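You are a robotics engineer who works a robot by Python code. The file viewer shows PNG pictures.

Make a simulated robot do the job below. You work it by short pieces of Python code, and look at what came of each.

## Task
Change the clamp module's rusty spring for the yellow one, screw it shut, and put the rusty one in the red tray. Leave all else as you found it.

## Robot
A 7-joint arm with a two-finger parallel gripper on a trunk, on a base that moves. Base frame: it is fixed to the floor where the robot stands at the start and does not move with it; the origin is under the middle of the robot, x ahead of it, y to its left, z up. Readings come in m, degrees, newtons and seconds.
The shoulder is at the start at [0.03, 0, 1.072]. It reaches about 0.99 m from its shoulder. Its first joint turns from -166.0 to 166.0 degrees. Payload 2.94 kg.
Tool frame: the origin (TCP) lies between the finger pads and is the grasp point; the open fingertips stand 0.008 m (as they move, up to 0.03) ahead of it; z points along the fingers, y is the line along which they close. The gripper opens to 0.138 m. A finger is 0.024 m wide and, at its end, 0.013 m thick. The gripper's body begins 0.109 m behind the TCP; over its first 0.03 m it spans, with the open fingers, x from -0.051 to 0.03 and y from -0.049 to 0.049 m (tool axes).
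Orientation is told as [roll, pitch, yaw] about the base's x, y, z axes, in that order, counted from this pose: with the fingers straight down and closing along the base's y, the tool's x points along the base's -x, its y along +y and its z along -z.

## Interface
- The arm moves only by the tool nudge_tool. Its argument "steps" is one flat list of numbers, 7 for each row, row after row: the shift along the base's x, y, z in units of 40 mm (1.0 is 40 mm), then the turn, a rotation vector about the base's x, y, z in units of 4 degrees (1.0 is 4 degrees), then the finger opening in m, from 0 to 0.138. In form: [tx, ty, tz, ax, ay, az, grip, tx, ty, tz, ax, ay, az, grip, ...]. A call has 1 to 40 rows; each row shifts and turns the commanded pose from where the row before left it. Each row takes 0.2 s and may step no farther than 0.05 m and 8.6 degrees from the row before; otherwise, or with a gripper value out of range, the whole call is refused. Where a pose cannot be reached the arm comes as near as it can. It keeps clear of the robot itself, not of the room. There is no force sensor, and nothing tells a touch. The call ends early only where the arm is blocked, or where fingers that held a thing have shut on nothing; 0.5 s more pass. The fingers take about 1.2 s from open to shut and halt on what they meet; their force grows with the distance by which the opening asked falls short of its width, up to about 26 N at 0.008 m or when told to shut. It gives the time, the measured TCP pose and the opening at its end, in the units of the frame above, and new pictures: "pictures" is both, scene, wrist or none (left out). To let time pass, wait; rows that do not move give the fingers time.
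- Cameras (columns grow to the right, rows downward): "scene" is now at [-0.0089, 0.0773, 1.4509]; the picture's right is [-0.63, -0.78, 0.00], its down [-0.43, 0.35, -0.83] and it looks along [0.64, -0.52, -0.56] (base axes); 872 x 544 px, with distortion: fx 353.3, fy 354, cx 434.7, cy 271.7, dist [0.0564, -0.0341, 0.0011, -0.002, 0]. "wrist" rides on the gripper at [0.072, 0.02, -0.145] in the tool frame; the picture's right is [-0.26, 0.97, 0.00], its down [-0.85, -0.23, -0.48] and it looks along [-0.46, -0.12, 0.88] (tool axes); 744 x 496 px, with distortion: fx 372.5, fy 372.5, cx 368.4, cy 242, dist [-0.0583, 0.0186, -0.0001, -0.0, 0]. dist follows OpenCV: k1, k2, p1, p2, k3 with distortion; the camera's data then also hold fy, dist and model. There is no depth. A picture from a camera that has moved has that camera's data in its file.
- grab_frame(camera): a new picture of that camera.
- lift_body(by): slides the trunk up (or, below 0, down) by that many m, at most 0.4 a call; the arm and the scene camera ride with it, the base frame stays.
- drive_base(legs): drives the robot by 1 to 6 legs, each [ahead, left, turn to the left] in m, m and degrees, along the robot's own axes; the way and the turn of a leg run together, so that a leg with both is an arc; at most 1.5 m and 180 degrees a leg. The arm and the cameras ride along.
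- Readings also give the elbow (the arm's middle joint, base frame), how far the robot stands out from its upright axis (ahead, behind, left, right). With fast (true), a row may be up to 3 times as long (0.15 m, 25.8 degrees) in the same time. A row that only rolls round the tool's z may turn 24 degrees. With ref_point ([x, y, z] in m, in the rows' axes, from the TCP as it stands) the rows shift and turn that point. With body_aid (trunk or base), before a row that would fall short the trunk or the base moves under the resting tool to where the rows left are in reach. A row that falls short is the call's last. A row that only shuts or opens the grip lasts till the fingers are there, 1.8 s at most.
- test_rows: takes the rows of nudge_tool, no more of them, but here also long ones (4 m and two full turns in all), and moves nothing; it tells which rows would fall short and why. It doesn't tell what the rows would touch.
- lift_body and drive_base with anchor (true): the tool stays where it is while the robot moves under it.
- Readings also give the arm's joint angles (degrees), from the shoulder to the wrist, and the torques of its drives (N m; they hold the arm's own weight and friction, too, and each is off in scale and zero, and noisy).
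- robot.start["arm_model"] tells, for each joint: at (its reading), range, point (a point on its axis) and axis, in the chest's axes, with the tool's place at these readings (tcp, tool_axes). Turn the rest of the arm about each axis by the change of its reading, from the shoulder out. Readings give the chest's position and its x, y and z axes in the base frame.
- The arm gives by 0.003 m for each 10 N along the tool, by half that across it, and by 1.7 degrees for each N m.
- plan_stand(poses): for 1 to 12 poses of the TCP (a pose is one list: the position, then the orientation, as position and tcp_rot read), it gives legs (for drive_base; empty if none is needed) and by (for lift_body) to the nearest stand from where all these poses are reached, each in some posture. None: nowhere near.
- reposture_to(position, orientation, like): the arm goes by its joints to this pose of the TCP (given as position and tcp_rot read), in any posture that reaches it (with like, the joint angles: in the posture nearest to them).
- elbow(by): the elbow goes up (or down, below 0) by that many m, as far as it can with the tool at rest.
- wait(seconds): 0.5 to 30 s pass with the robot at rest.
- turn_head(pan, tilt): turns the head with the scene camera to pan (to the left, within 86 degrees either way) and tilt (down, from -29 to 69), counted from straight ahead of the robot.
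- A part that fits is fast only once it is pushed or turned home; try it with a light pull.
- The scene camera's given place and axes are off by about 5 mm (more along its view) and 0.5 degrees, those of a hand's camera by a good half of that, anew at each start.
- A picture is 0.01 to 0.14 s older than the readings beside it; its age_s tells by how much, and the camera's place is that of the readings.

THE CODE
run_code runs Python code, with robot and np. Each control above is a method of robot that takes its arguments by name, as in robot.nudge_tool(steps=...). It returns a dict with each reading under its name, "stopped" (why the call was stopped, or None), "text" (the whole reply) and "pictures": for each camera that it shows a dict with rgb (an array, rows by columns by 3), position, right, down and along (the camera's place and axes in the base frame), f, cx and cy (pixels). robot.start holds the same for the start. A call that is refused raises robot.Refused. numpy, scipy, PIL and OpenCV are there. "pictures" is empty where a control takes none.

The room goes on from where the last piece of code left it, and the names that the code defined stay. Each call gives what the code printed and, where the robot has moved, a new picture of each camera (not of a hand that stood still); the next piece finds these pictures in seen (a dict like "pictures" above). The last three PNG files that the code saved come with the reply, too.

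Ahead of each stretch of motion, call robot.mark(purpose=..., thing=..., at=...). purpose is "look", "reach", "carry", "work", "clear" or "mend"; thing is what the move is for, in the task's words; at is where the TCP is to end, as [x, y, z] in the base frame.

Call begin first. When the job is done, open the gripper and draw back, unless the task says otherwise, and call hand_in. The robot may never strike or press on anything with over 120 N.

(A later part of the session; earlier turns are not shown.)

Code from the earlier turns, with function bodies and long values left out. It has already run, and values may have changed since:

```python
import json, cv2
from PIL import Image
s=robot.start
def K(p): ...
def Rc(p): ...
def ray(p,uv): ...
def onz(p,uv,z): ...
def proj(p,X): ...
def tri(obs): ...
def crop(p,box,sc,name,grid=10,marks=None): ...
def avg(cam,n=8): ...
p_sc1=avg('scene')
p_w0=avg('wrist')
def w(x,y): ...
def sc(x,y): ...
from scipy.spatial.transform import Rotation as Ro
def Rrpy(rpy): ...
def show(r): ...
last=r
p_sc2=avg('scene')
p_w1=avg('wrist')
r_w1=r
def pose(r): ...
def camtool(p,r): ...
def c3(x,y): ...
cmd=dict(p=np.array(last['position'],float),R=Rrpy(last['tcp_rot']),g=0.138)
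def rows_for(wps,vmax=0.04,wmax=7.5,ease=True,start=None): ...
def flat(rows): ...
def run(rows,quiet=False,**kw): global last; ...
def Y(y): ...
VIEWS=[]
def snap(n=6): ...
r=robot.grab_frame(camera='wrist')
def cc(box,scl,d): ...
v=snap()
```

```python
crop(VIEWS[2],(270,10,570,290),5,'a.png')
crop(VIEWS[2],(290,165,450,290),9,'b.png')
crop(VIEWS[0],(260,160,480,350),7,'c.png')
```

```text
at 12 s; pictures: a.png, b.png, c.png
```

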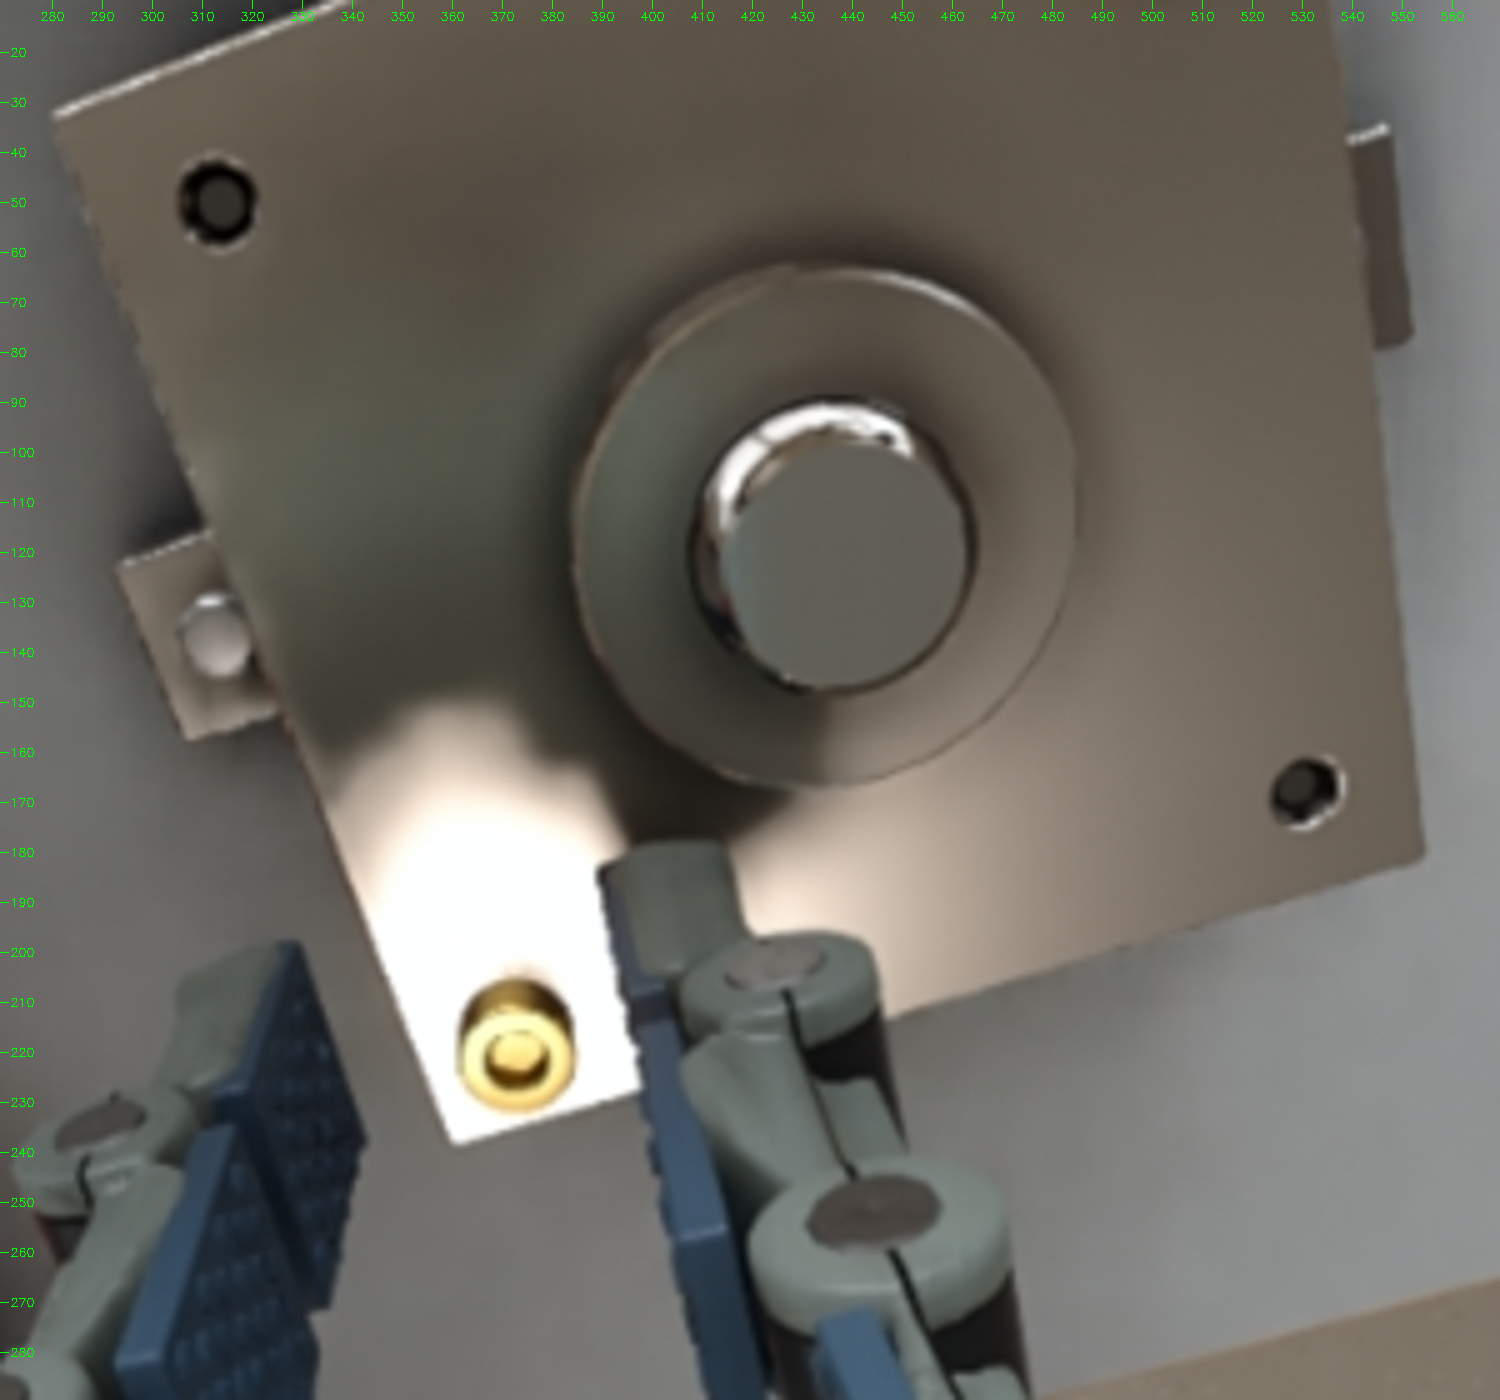

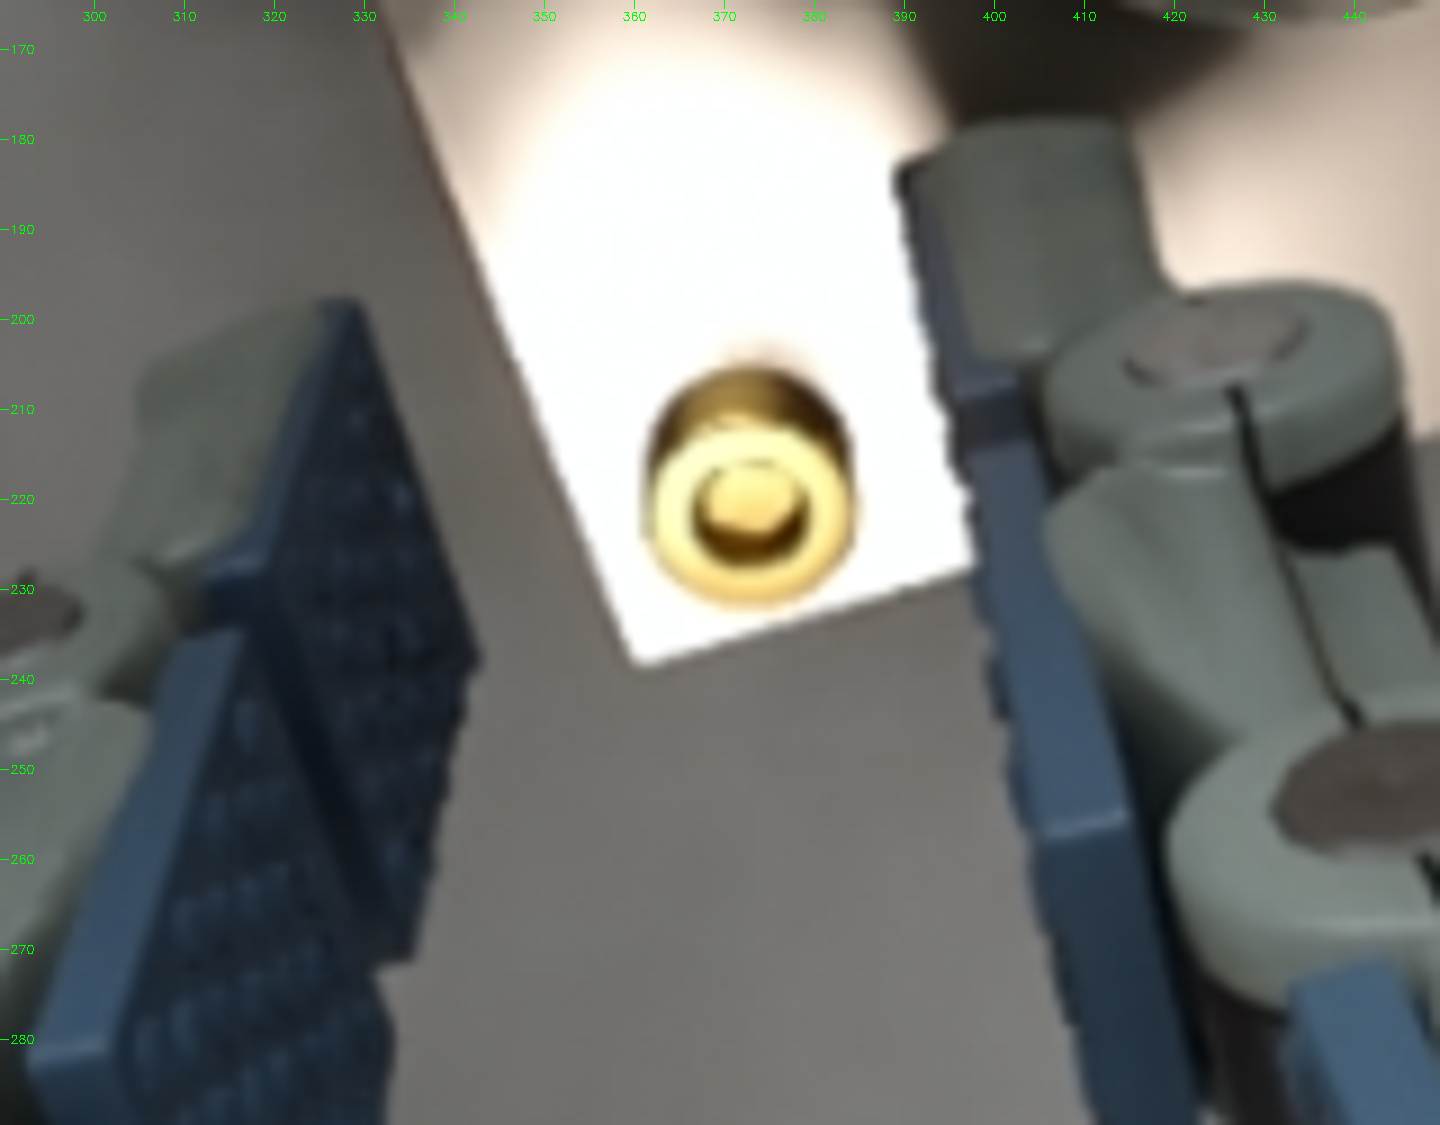

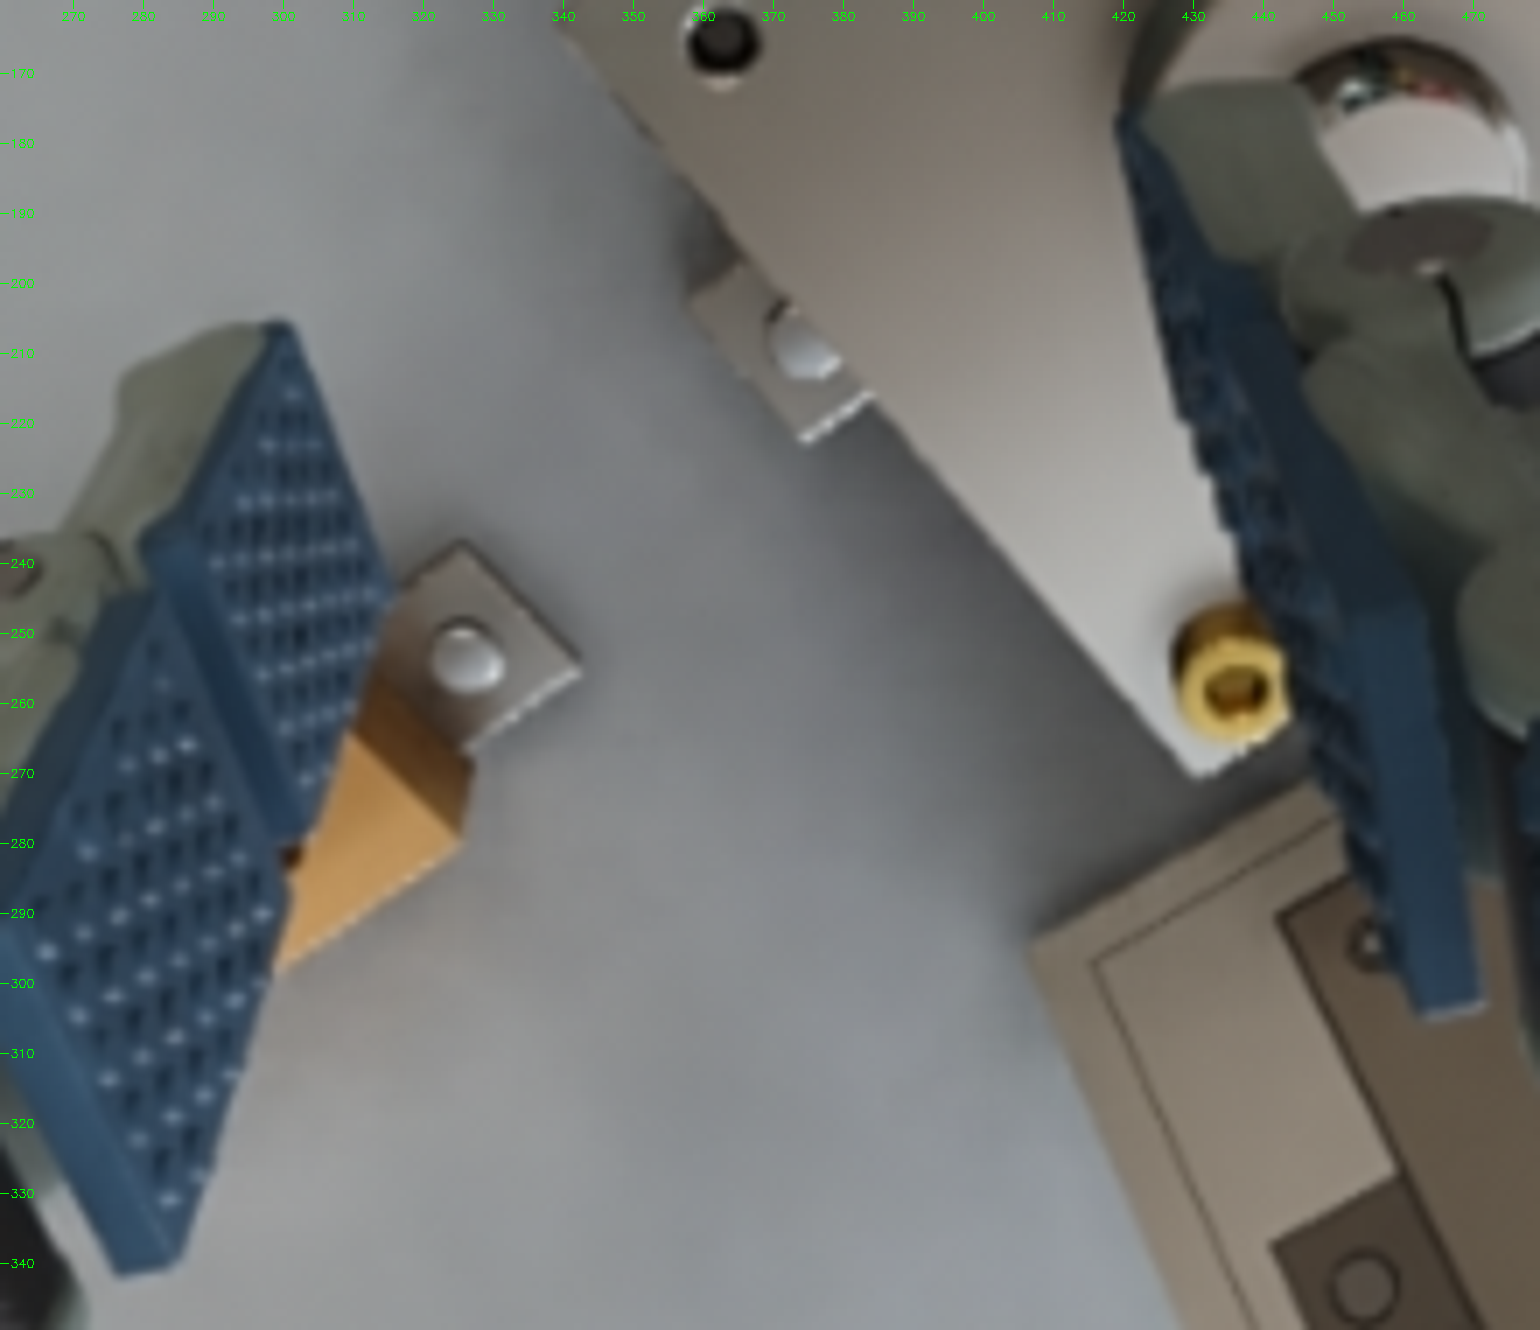

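```python
from scipy.optimize import least_squares
VIEWS[2]['pts']=cc((270,10),5,dict(FL=(454,1146),FR=(1427,858),BL=(52,113),S1=(518,1060),DF=(1307,793),DB=(218,203),T1=(217,640),TA=(187,741),TB=(116,565),P=(844,565)))
p_w0['r']={k:v for k,v in s.items() if k!='pictures'}; p_w1['r']={k:v for k,v in r_w1.items() if k!='pictures'}
p_w0['pts']=dict(S1=w(1218,416),P=w(1072,645),FL=w(1250,345),FR=w(770,458),H1=w(415,610),H2=w(253,645),DF=w(829,482),DB=w(1247,632),bFL=w(1172,192),bFR=w(741,300),T3=w(527,546))
p_w1['pts']=dict(H1=c3(1199,604),H2=c3(1083,633),T3=c3(1264,562))
VIEWS[0]['pts'].update(cc((260,160),7,dict(T3=(468,660))))
VIEWS[1]['pts'].update(dict(H1=(518.2,331.6),H2=(532.6,365.3)))
p_sc1['pts']=dict(S1=sc(497,452),P=sc(645,250),FL=sc(450,513),FR=sc(968,527),bFL=sc(335,652),bFR=sc(828,664),H1=sc(1174,396),DF=sc(885,483),DB=sc(295,173),S2=sc(683,162))
p_sc2['pts']=cc((540,285),8,dict(S1=(318,401),S2=(565,130),P=(473,217),FL=(271,458),FR=(745,468),BL=(166,112),DF=(675,433),DB=(220,146),H1=(1024,345),H2=(1208,350),bFL=(216,580),bFR=(662,590),T3=(872,370)))
allv=[p_w0,p_w1]+VIEWS
CP0=np.array([0.072,0.02,-0.145]); CR0=Ro.from_matrix([camtool(v,v['r'])[1] for v in allv]).mean().as_matrix(); print(CR0)
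def rv(x): return Ro.from_rotvec(x).as_matrix()
def toolmeas(v):
    t,R=pose(v['r']); R2=Ro.from_matrix(Rc(v).T@CR0).as_matrix(); Rm=Ro.from_matrix([R,R2]).mean().as_matrix()
    t2=v['position']-Rm@CP0
    return (t+t2)/2,Rm
def mkcam(base,pos,Rm):
    c={k:base[k] for k in('f','fy','cx','cy','dist')}; c.update(position=pos,right=Rm[0],down=Rm[1],along=Rm[2]); 
    if 'rgb' in base: c['rgb']=base['rgb']
    return c
FING=[(0.1379,dict(Lp=c3(200,307),Lm=c3(264,425),Rp=c3(1092,90))),
      (0.0601,cc((260,160),7,dict(Lp=(289,319),Lm=(397,593),Rp=(1114,118)))),
      (0.0302,cc((290,165),9,dict(Lp=(356,297),Lm=(484,660),Rp=(891,166))))]
def modpts(m):
    cx,cy,z,yaw,a,b,c,h,hp,hb=m; Rz=rv([0,0,yaw]);o=np.array([cx,cy,z])
    L=dict(FL=(-a,a,0),FR=(-a,-a,0),BR=(a,-a,0),BL=(a,a,0),S1=(-b,b,h),S2=(b,-b,h),DF=(-c,-c,0),DB=(c,c,0),P=(0,0,hp),bFL=(-a,a,-hb),bFR=(-a,-a,-hb))
    return {k:o+Rz@np.array(x) for k,x in L.items()}
FREE=dict(T1=[.528,-.335,.8],TA=[.515,-.327,.795],TB=[.54,-.325,.795],H1=[.56,-.577,.8],H2=[.564,-.627,.8],T3=[.555,-.54,.79])
def BA(allv,scv):
    fk=list(FREE)
    x0=np.r_[np.zeros(6),[.53,-.405,.845,.06,.056,.045,.045,.008,.026,.053],np.ravel([FREE[k] for k in fk]),0.012,0.,[.008]+[.028]*(len(FING)-1),np.zeros(6),np.zeros(6*(len(allv)+len(scv)))]
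    def f(x,out=False):
        i=0;mc=x[:6];m=x[6:16];i=16;P=modpts(m)
        for k in fk:P[k]=x[i:i+3];i+=3
        hw,dy=x[i:i+2];i+=2;fz=x[i:i+len(FING)];i+=len(FING);ms=x[i:i+6];i+=6
        cp=CP0+mc[:3];cr=CR0@rv(mc[3:]).T
        res=[mc[:3]/.003,mc[3:]/np.radians(.3),ms[:3]/.006,ms[3:]/np.radians(.5),[(hw-.012)/.0005,dy/.0005,(fz[0]-.008)/.001]];info=[]
        ct=mkcam(p_w0,cp,cr)
        for (g,d),z in zip(FING,fz):
            for k,uv in d.items():
                e=proj(ct,[hw if k[1]=='p' else -hw,(g/2+dy)*(1 if k[0]=='R' else -1),z])[0]-uv;res.append(e/.6);info.append(('F',g,k,e.round(1)))
        for j,v in enumerate(allv):
            e=x[i:i+6];i+=6;t,R=toolmeas(v);t=t+e[:3];R=rv(e[3:])@R
            res+=[e[:3]/.0007,e[3:]/np.radians(.1)];info.append((j,'pose',(e[:3]*1e3).round(1),np.degrees(e[3:]).round(2)))
            c=mkcam(v,t+R@cp,cr@R.T);ks=list(v['pts']);E=proj(c,[P[k] for k in ks])-np.array([v['pts'][k] for k in ks]);res.append(E.ravel()/.35);info.append({k:tuple(e.round(1).tolist()) for k,e in zip(ks,E)})
        for v in scv:
            e=x[i:i+6];i+=6;res+=[e[:3]/.0007,e[3:]/np.radians(.1)]
            c=mkcam(v,v['position']+ms[:3]+e[:3],Rc(v)@rv(ms[3:]+e[3:]).T);ks=list(v['pts']);E=proj(c,[P[k] for k in ks])-np.array([v['pts'][k] for k in ks]);res.append(E.ravel()/.35);info.append({k:tuple(e.round(1).tolist()) for k,e in zip(ks,E)})
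        if out: return dict(cp=cp,cr=cr,m=m,P=P,hw=hw,dy=dy,fz=fz,ms=ms,mc=mc,info=info)
        return np.concatenate(res)
    S=least_squares(f,x0,loss='soft_l1',f_scale=2,x_scale=1e-3); o=f(S.x,True); o['sd']=np.sqrt(np.diag(np.linalg.inv(S.jac.T@S.jac))); o['cost']=S.cost; return o
B=BA(allv,[p_sc1,p_sc2])
for k in('cost','mc','m','hw','dy','fz','ms'):print(k,B[k])
print('sd',B['sd'][:16]); 
for k,x in B['P'].items():print(k,x)
for i in B['info']:print(i)
```

```text
[[-0.2615  0.9652 -0.0005]
 [-0.8486 -0.2302 -0.4764]
 [-0.4599 -0.1242  0.8792]]
cost 32.3404682542251
mc [ 0.0019  0.0027 -0.0001  0.0073 -0.0013 -0.005 ]
m [ 0.5211 -0.4047  0.8523  0.0644  0.0554  0.0439  0.0438  0.0075  0.0249
  0.0526]
hw 0.011770208245419507
dy 0.00016704753018827824
fz [0.008  0.0286 0.0292]
ms [-0.0056 -0.0091 -0.0019 -0.0037 -0.0043  0.0024]
sd [0.0004 0.0003 0.0011 0.0015 0.0018 0.0017 0.0004 0.0004 0.0012 0.0019
 0.0002 0.0001 0.0001 0.0002 0.0004 0.0004]
FL [ 0.4623 -0.353   0.8523]
FR [ 0.4694 -0.4635  0.8523]
BR [ 0.5799 -0.4564  0.8523]
BL [ 0.5728 -0.3459  0.8523]
S1 [ 0.4745 -0.3637  0.8598]
S2 [ 0.5677 -0.4456  0.8598]
DF [ 0.4802 -0.4512  0.8523]
DB [ 0.562  -0.3582  0.8523]
P [ 0.5211 -0.4047  0.8772]
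bFL [ 0.4623 -0.353   0.7997]
bFR [ 0.4694 -0.4635  0.7997]
T1 [ 0.5167 -0.337   0.8122]
TA [ 0.5046 -0.3284  0.8078]
TB [ 0.5281 -0.3269  0.808 ]
H1 [ 0.5431 -0.5697  0.817 ]
H2 [ 0.5459 -0.6175  0.8173]
T3 [ 0.5409 -0.5368  0.8035]
('F', 0.1379, 'Lp', array([ 0.6, -0.1]))
('F', 0.1379, 'Lm', array([-0.1,  0.4]))
('F', 0.1379, 'Rp', array([-0.2,  0.1]))
('F', 0.0601, 'Lp', array([0.2, 0.1]))
('F', 0.0601, 'Lm', array([-0.3,  0.3]))
('F', 0.0601, 'Rp', array([-0.1, -0.5]))
('F', 0.0302, 'Lp', array([0.2, 0.1]))
('F', 0.0302, 'Lm', array([-0.6, -0.1]))
('F', 0.0302, 'Rp', array([-0. , -0.1]))
(0, 'pose', array([-0.1,  0.1,  0. ]), array([0.  , 0.03, 0.01]))
{'S1': (-0.3, 0.2), 'P': (0.4, 0.3), 'FL': (0.0, -0.0), 'FR': (-0.1, 0.2), 'H1': (-0.0, 0.1), 'H2': (-0.1, 0.1), 'DF': (0.1, -0.3), 'DB': (-0.1, -0.3), 'bFL': (0.2, -0.1), 'bFR': (-0.2, -0.1), 'T3': (0.2, -0.2)}
(1, 'pose', array([-0.,  0., -0.]), array([0.  , 0.  , 0.01]))
{'H1': (-0.2, 0.1), 'H2': (0.1, -0.0), 'T3': (0.1, -0.1)}
(2, 'pose', array([-0.3,  0.4, -0.3]), array([-0.03, -0.  , -0.01]))
{'FL': (0.1, -0.2), 'FR': (0.2, -0.1), 'BR': (-0.0, -0.1), 'BL': (0.0, -0.1), 'S1': (-0.2, 0.1), 'S2': (-0.0, 0.0), 'DF': (0.0, -0.1), 'DB': (-0.0, 0.2), 'T1': (-0.0, -0.2), 'TA': (0.0, 0.1), 'TB': (-0.2, 0.1), 'T3': (-0.0, 0.3)}
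(3, 'pose', array([ 0.4,  0. , -0.1]), array([-0.03, -0.01, -0.03]))
{'FL': (0.2, -0.3), 'FR': (0.2, 0.3), 'BR': (0.6, -0.1), 'BL': (-0.5, 0.3), 'S1': (-0.3, -0.3), 'S2': (-0.1, 0.4), 'DF': (0.1, 0.0), 'DB': (0.1, -0.2), 'T1': (0.3, 0.0), 'TA': (0.0, -0.3), 'TB': (-0.3, 0.3), 'H1': (-0.2, 0.1), 'H2': (-0.1, -0.2)}
(4, 'pose', array([ 0.1, -0.5,  0.3]), array([0.01, 0.  , 0.01]))
{'FL': (-0.1, -0.1), 'FR': (0.1, 0.3), 'BL': (-0.1, 0.4), 'S1': (-0.1, -0.1), 'DF': (0.1, -0.2), 'DB': (0.2, -0.1), 'T1': (-0.0, 0.1), 'TA': (0.2, 0.2), 'TB': (-0.5, -0.2), 'P': (0.2, -0.2)}
{'S1': (0.3, -0.0), 'P': (-0.6, 0.2), 'FL': (0.5, 0.1), 'FR': (0.3, 0.1), 'bFL': (-0.1, -0.3), 'bFR': (-0.3, -0.1), 'H1': (-0.2, -0.1), 'DF': (0.1, -0.0), 'DB': (-0.1, 0.2), 'S2': (0.3, 0.0)}
{'S1': (-0.0, 0.2), 'S2': (0.1, 0.3), 'P': (-0.5, 0.2), 'FL': (0.3, 0.2), 'FR': (-0.2, 0.5), 'BL': (-0.0, -0.2), 'DF': (0.1, -0.4), 'DB': (-0.0, -0.2), 'H1': (-0.1, -0.1), 'H2': (0.3, -0.2), 'bFL': (0.0, -0.3), 'bFR': (-0.1, 0.0), 'T3': (0.1, 0.1)}
at 12 s; pictures: none, as the robot has not moved
```

```python
CP,CR=B['cp'],B['cr']; P=B['P']; CT=mkcam(p_w0,CP,CR); CT.pop('rgb')
def wcam(v,tR=None):
    t,R=tR or toolmeas(v); return mkcam(v,t+R@CP,CR@R.T)
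def here():
    v=robot.grab_frame(camera='wrist')['pictures']['wrist']; v['r']=last; return toolmeas(v)
t,R=here(); print(t)
cmd['p']=t.copy()
S1=P['S1'].copy();S2=P['S2'].copy()
run(rows_for([([S1[0],S1[1],0.8838],Y(-180),0.022)],vmax=0.008))
v=snap(); t,R=toolmeas(v); print(t)
c=wcam(v)
crop(v,(290,165,450,290),9,'a.png',marks=np.r_[proj(c,[P['S1'],P['FL']]),proj(CT,[[0,0,t[2]-S1[2]]])])
```

```text
[ 0.4844 -0.3613  0.896 ]
t 12.8 pos [0.4741, -0.3651, 0.8825] rot [0.1, 0.0, -180.0] grip 0.0218 
 q [-33.5, 34.7, -61.1, 118.8, 40.2, 50.3, 128.7] 
 tq [2.28, -13.92, -4.72, -3.94, 0.05, 0.11, 0.25] stopped None base [0.0494, -0.2506, -0.1] chest [0.0505, -0.2501, 1.073]
 meas-cmd mm [-0.4 -1.4 -1.3] deg [-0.1 -0.   0. ]
view 3
[ 0.4751 -0.3652  0.8831]
at 13 s; pictures: scene, wrist, a.png
```

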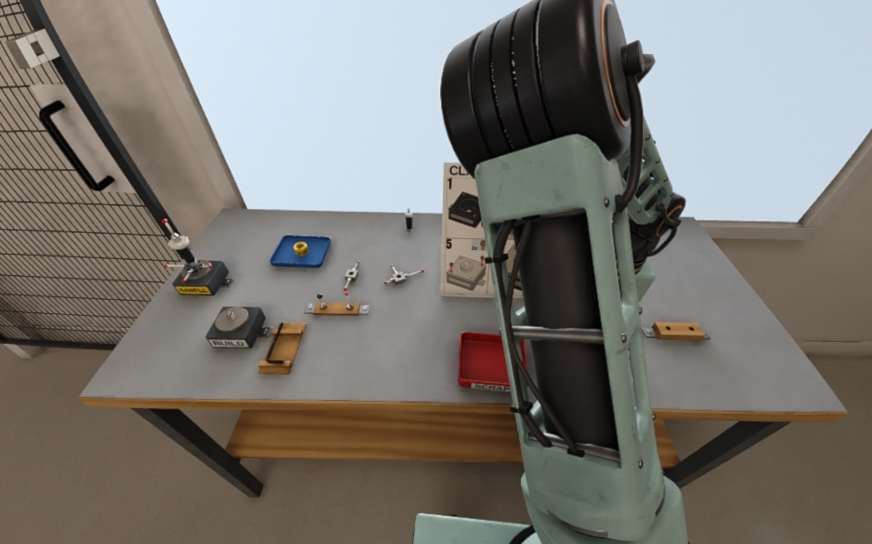

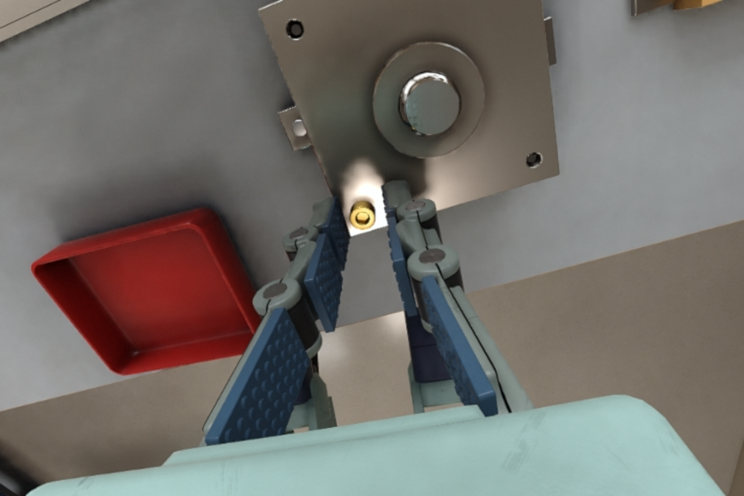

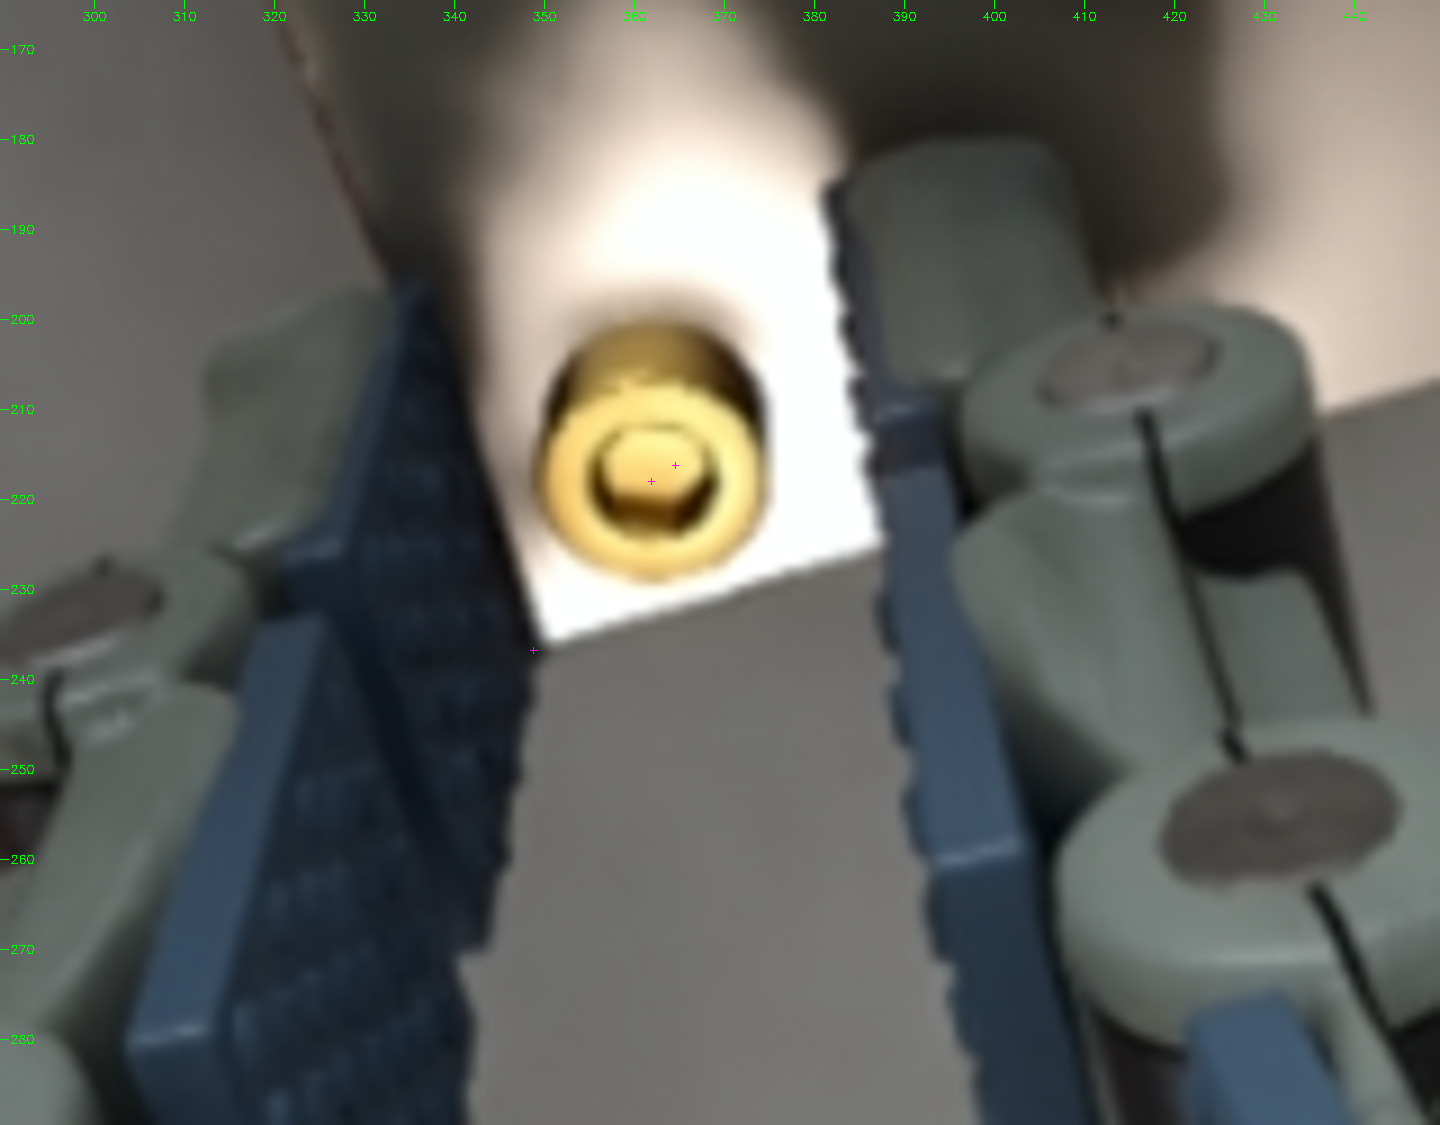

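```python
def ortho(c,X,half,n=500):
    g=np.linspace(half,-half,n); xx,yy=np.meshgrid(g,g,indexing='ij')  # up=+x, left=+y
    W=np.c_[xx.ravel()+X[0],yy.ravel()+X[1],np.full(n*n,X[2])]
    uv=proj(c,W).reshape(n,n,2).astype(np.float32)
    return cv2.remap(c['rgb'],uv[...,0],uv[...,1],cv2.INTER_CUBIC)
def strip(ims,name): Image.fromarray(np.hstack(ims)).save(name)
def grip(g): return [[0,0,0,0,0,0,g]]
robot.mark(purpose='work',thing='near screw of the clamp module',at=[S1[0],S1[1],0.8835])
run([[-.0003/.04,.0012/.04,0.0003/.04,0,0,0,.022]]+grip(0))
cmd['p']=np.array([S1[0],S1[1],0.8835])
va=snap()
run([[0,0,0,0,0,7.5/4,0]]*4)
vb=snap()
print(toolmeas(va)[0],toolmeas(vb)[0])
strip([ortho(wcam(v),S1,.012) for v in (VIEWS[3],va,vb)],'a.png')
crop(vb,(290,165,450,290),9,'b.png')
```

```text
t 13.7 pos [0.4752, -0.3634, 0.8838] rot [0.1, 0.0, -179.7] grip 0.012 
 q [-33.8, 34.6, -61.2, 119.0, 40.0, 50.2, 128.9] 
 tq [1.52, -14.16, -4.66, -3.9, 0.25, 0.5, 0.39] stopped None base [0.0494, -0.2506, -0.1] chest [0.0504, -0.2502, 1.0731]
 meas-cmd mm [ 1.  -0.9 -0.3] deg [-0.1 -0.   0.3]
view 4
t 15.0 pos [0.4751, -0.3635, 0.8843] rot [0.0, -0.1, -149.7] grip 0.0116 
 q [-29.7, 31.1, -55.3, 118.8, 34.8, 48.0, 103.1] 
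 tq [0.59, -13.88, -3.49, -3.54, 0.38, 0.64, 0.29] stopped None base [0.0494, -0.2506, -0.1] chest [0.0492, -0.2498, 1.0722]
 meas-cmd mm [0.6 0.2 0.8] deg [-0.05  0.09  0.3 ]
view 5
[ 0.4758 -0.3631  0.8834] [ 0.4755 -0.3632  0.8847]
at 15 s; pictures: scene, wrist, a.png, b.png
```

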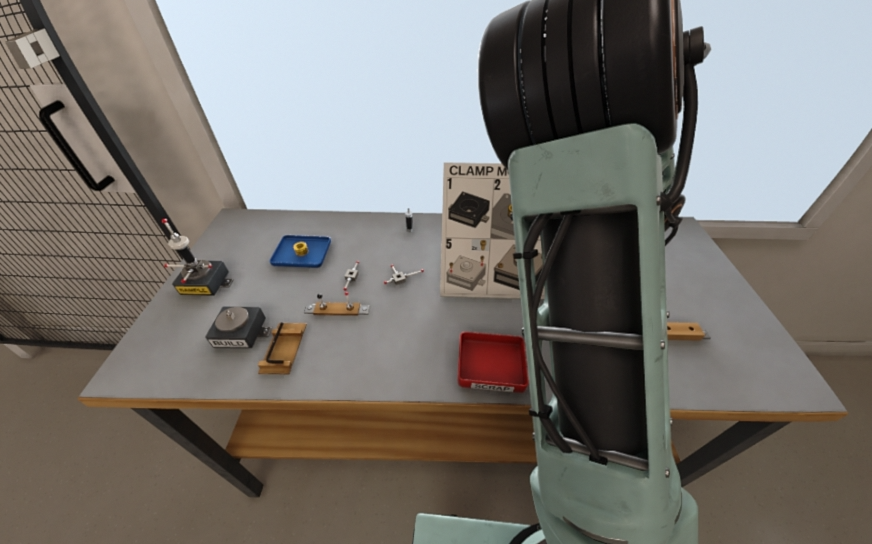

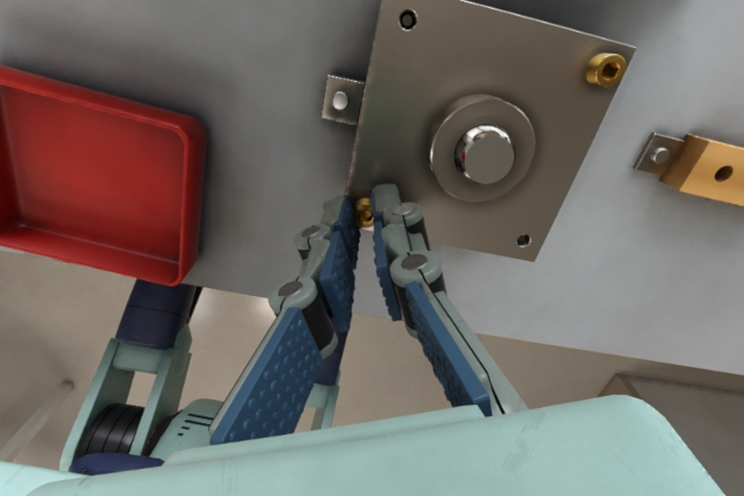

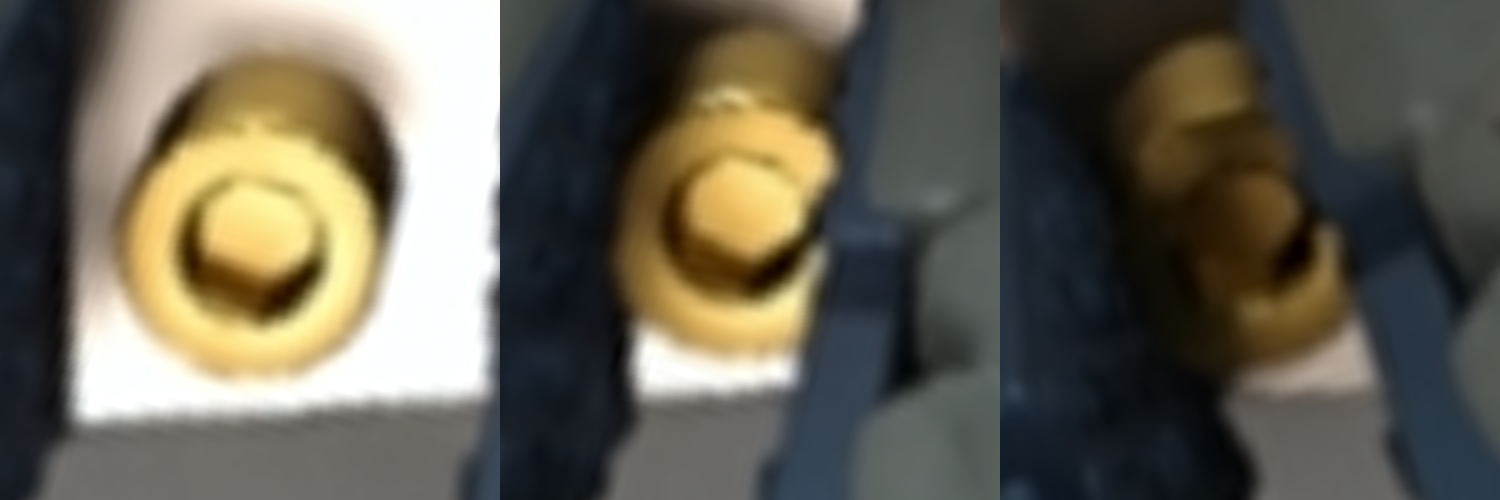

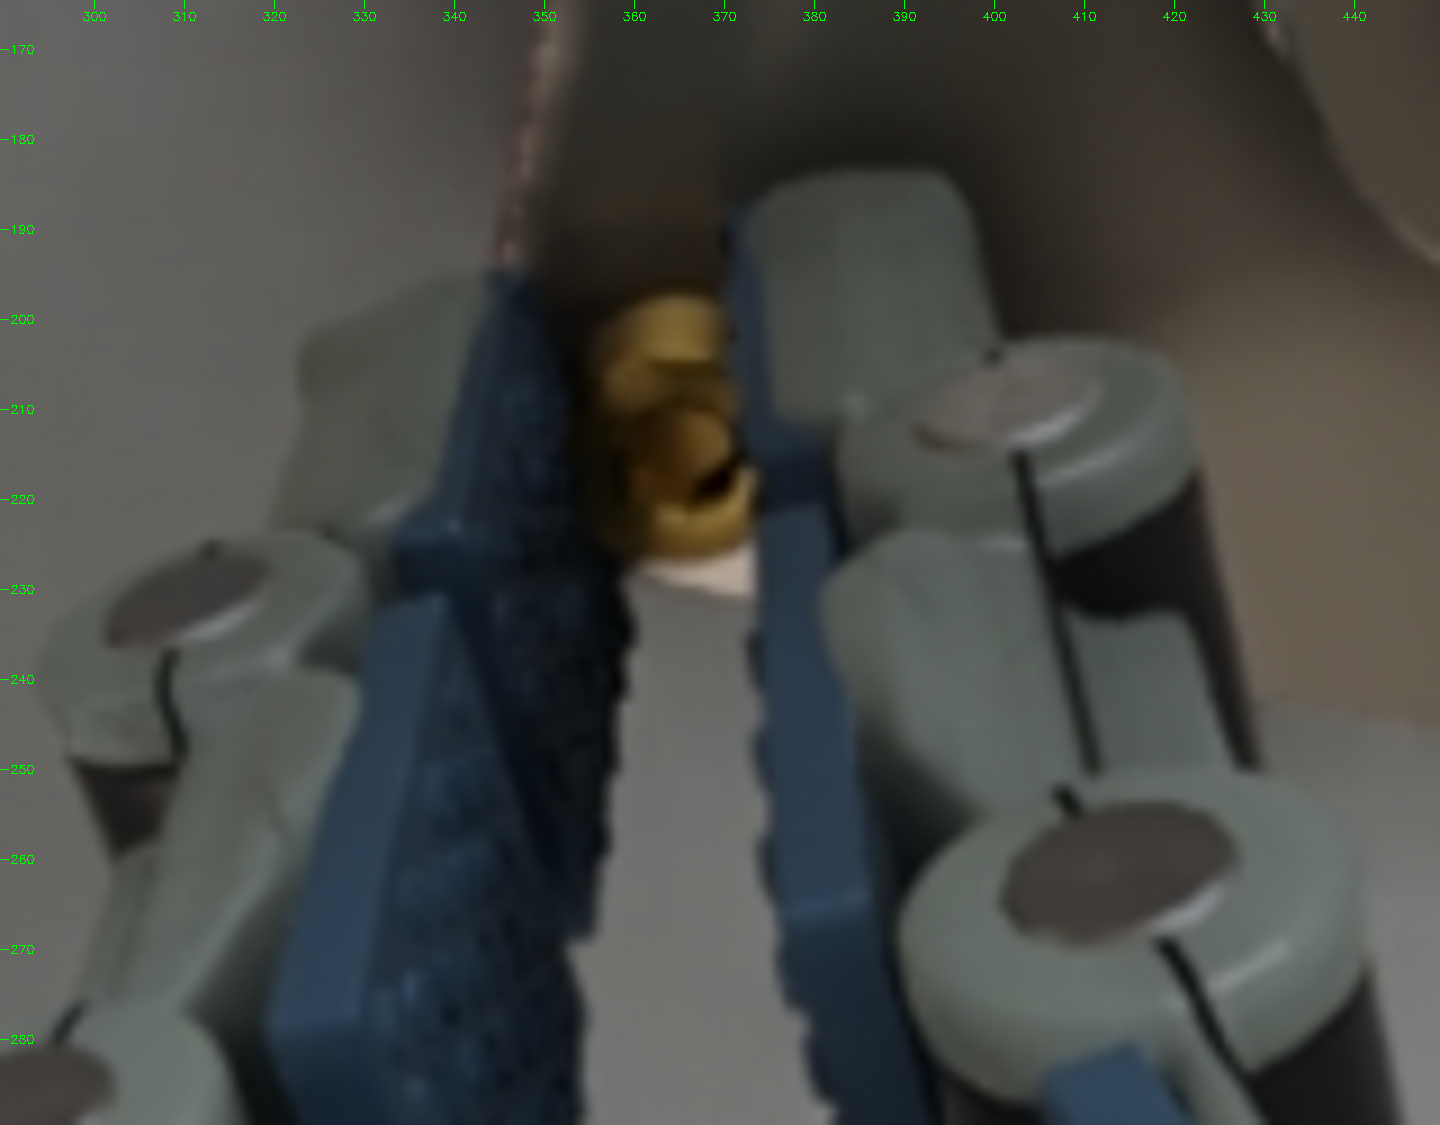

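```python
def avgf(n=24):
    return np.mean([robot.grab_frame(camera='wrist')['pictures']['wrist']['rgb'].astype(np.float32) for i in range(n)],0)
def enh(im,g=.6):
    im=im.astype(np.float32); lo,hi=np.percentile(im,[.5,99.5]); return (np.clip((im-lo)/(hi-lo),0,1)**g*255).astype(np.uint8)
def sharp(im,s=1.0,k=1.2): im=im.astype(np.float32); return im+k*(im-cv2.GaussianBlur(im,(0,0),s))
f=avgf(); c=wcam(vb); c['rgb']=sharp(f)
c0=wcam(va); c0['rgb']=sharp(va['rgb'])
strip([enh(ortho(c0,S1,.008,600)),enh(ortho(c,S1,.008,600))],'a.png')
strip([enh(ortho(c,S2,.010,600))],'b.png')
```

```text
at 15 s; pictures: a.png, b.png
```

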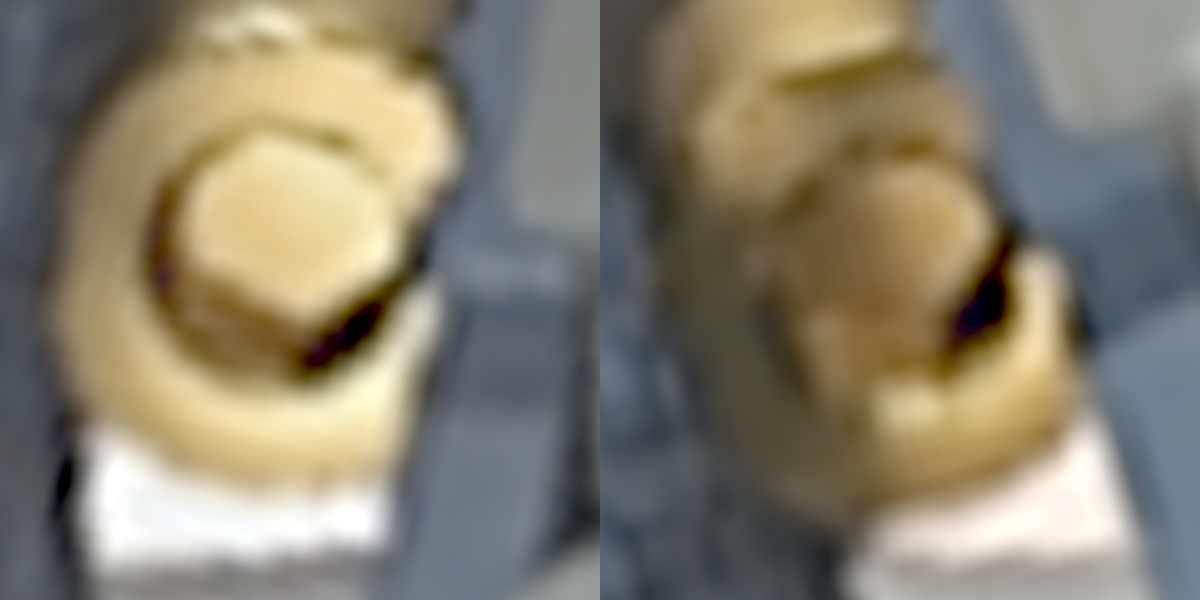

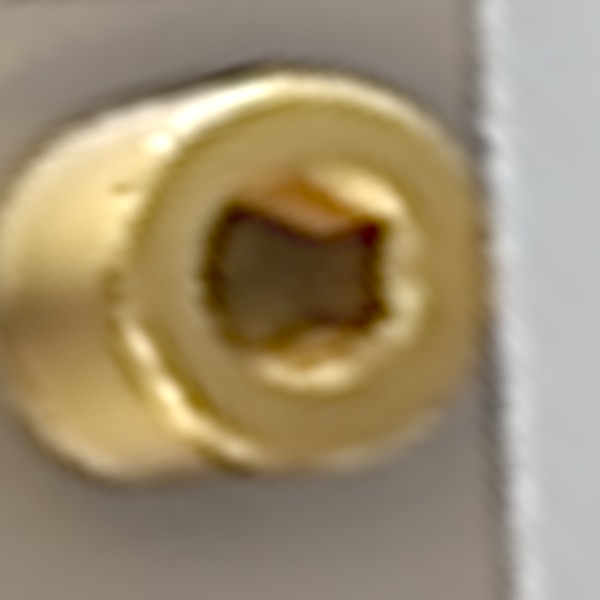

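```python
def roll(deg,g,step=20):
    n=int(np.ceil(abs(deg)/step))+1; wt=np.ones(n); wt[0]=wt[-1]=.5; wt/=wt.sum()
    return [[0,0,0,0,0,deg*x/4,g] for x in wt]
def shift(d,g): return [[d[0]/.04,d[1]/.04,d[2]/.04,0,0,0,g]]
rows=shift([0,0,.001],0)+roll(300,0)
tr=robot.test_rows(steps=flat(rows))['text'];print(tr)
if 'every row' in tr:
    run(rows); v=snap(); print(toolmeas(v)[0])
    c=wcam(v); c['rgb']=sharp(v['rgb']); strip([enh(ortho(c,S1,.012,600))],'a.png'); crop(v,(290,165,450,290),9,'b.png')
```

```text
every row is in reach
t 18.8 pos [0.4746, -0.3641, 0.8862] rot [0.1, 0.0, 150.2] grip 0.0116 
 q [26.1, 20.3, 11.9, 119.0, -6.5, 41.2, -160.5] 
 tq [1.17, -15.62, 1.91, -4.02, 0.53, 0.23, 0.22] stopped None base [0.0494, -0.2506, -0.1] chest [0.0492, -0.2498, 1.0727]
 meas-cmd mm [ 0.1 -0.4  1.7] deg [-0.09  0.05  0.2 ]
view 6
[ 0.4747 -0.3639  0.886 ]
at 19 s; pictures: scene, wrist, a.png, b.png
```

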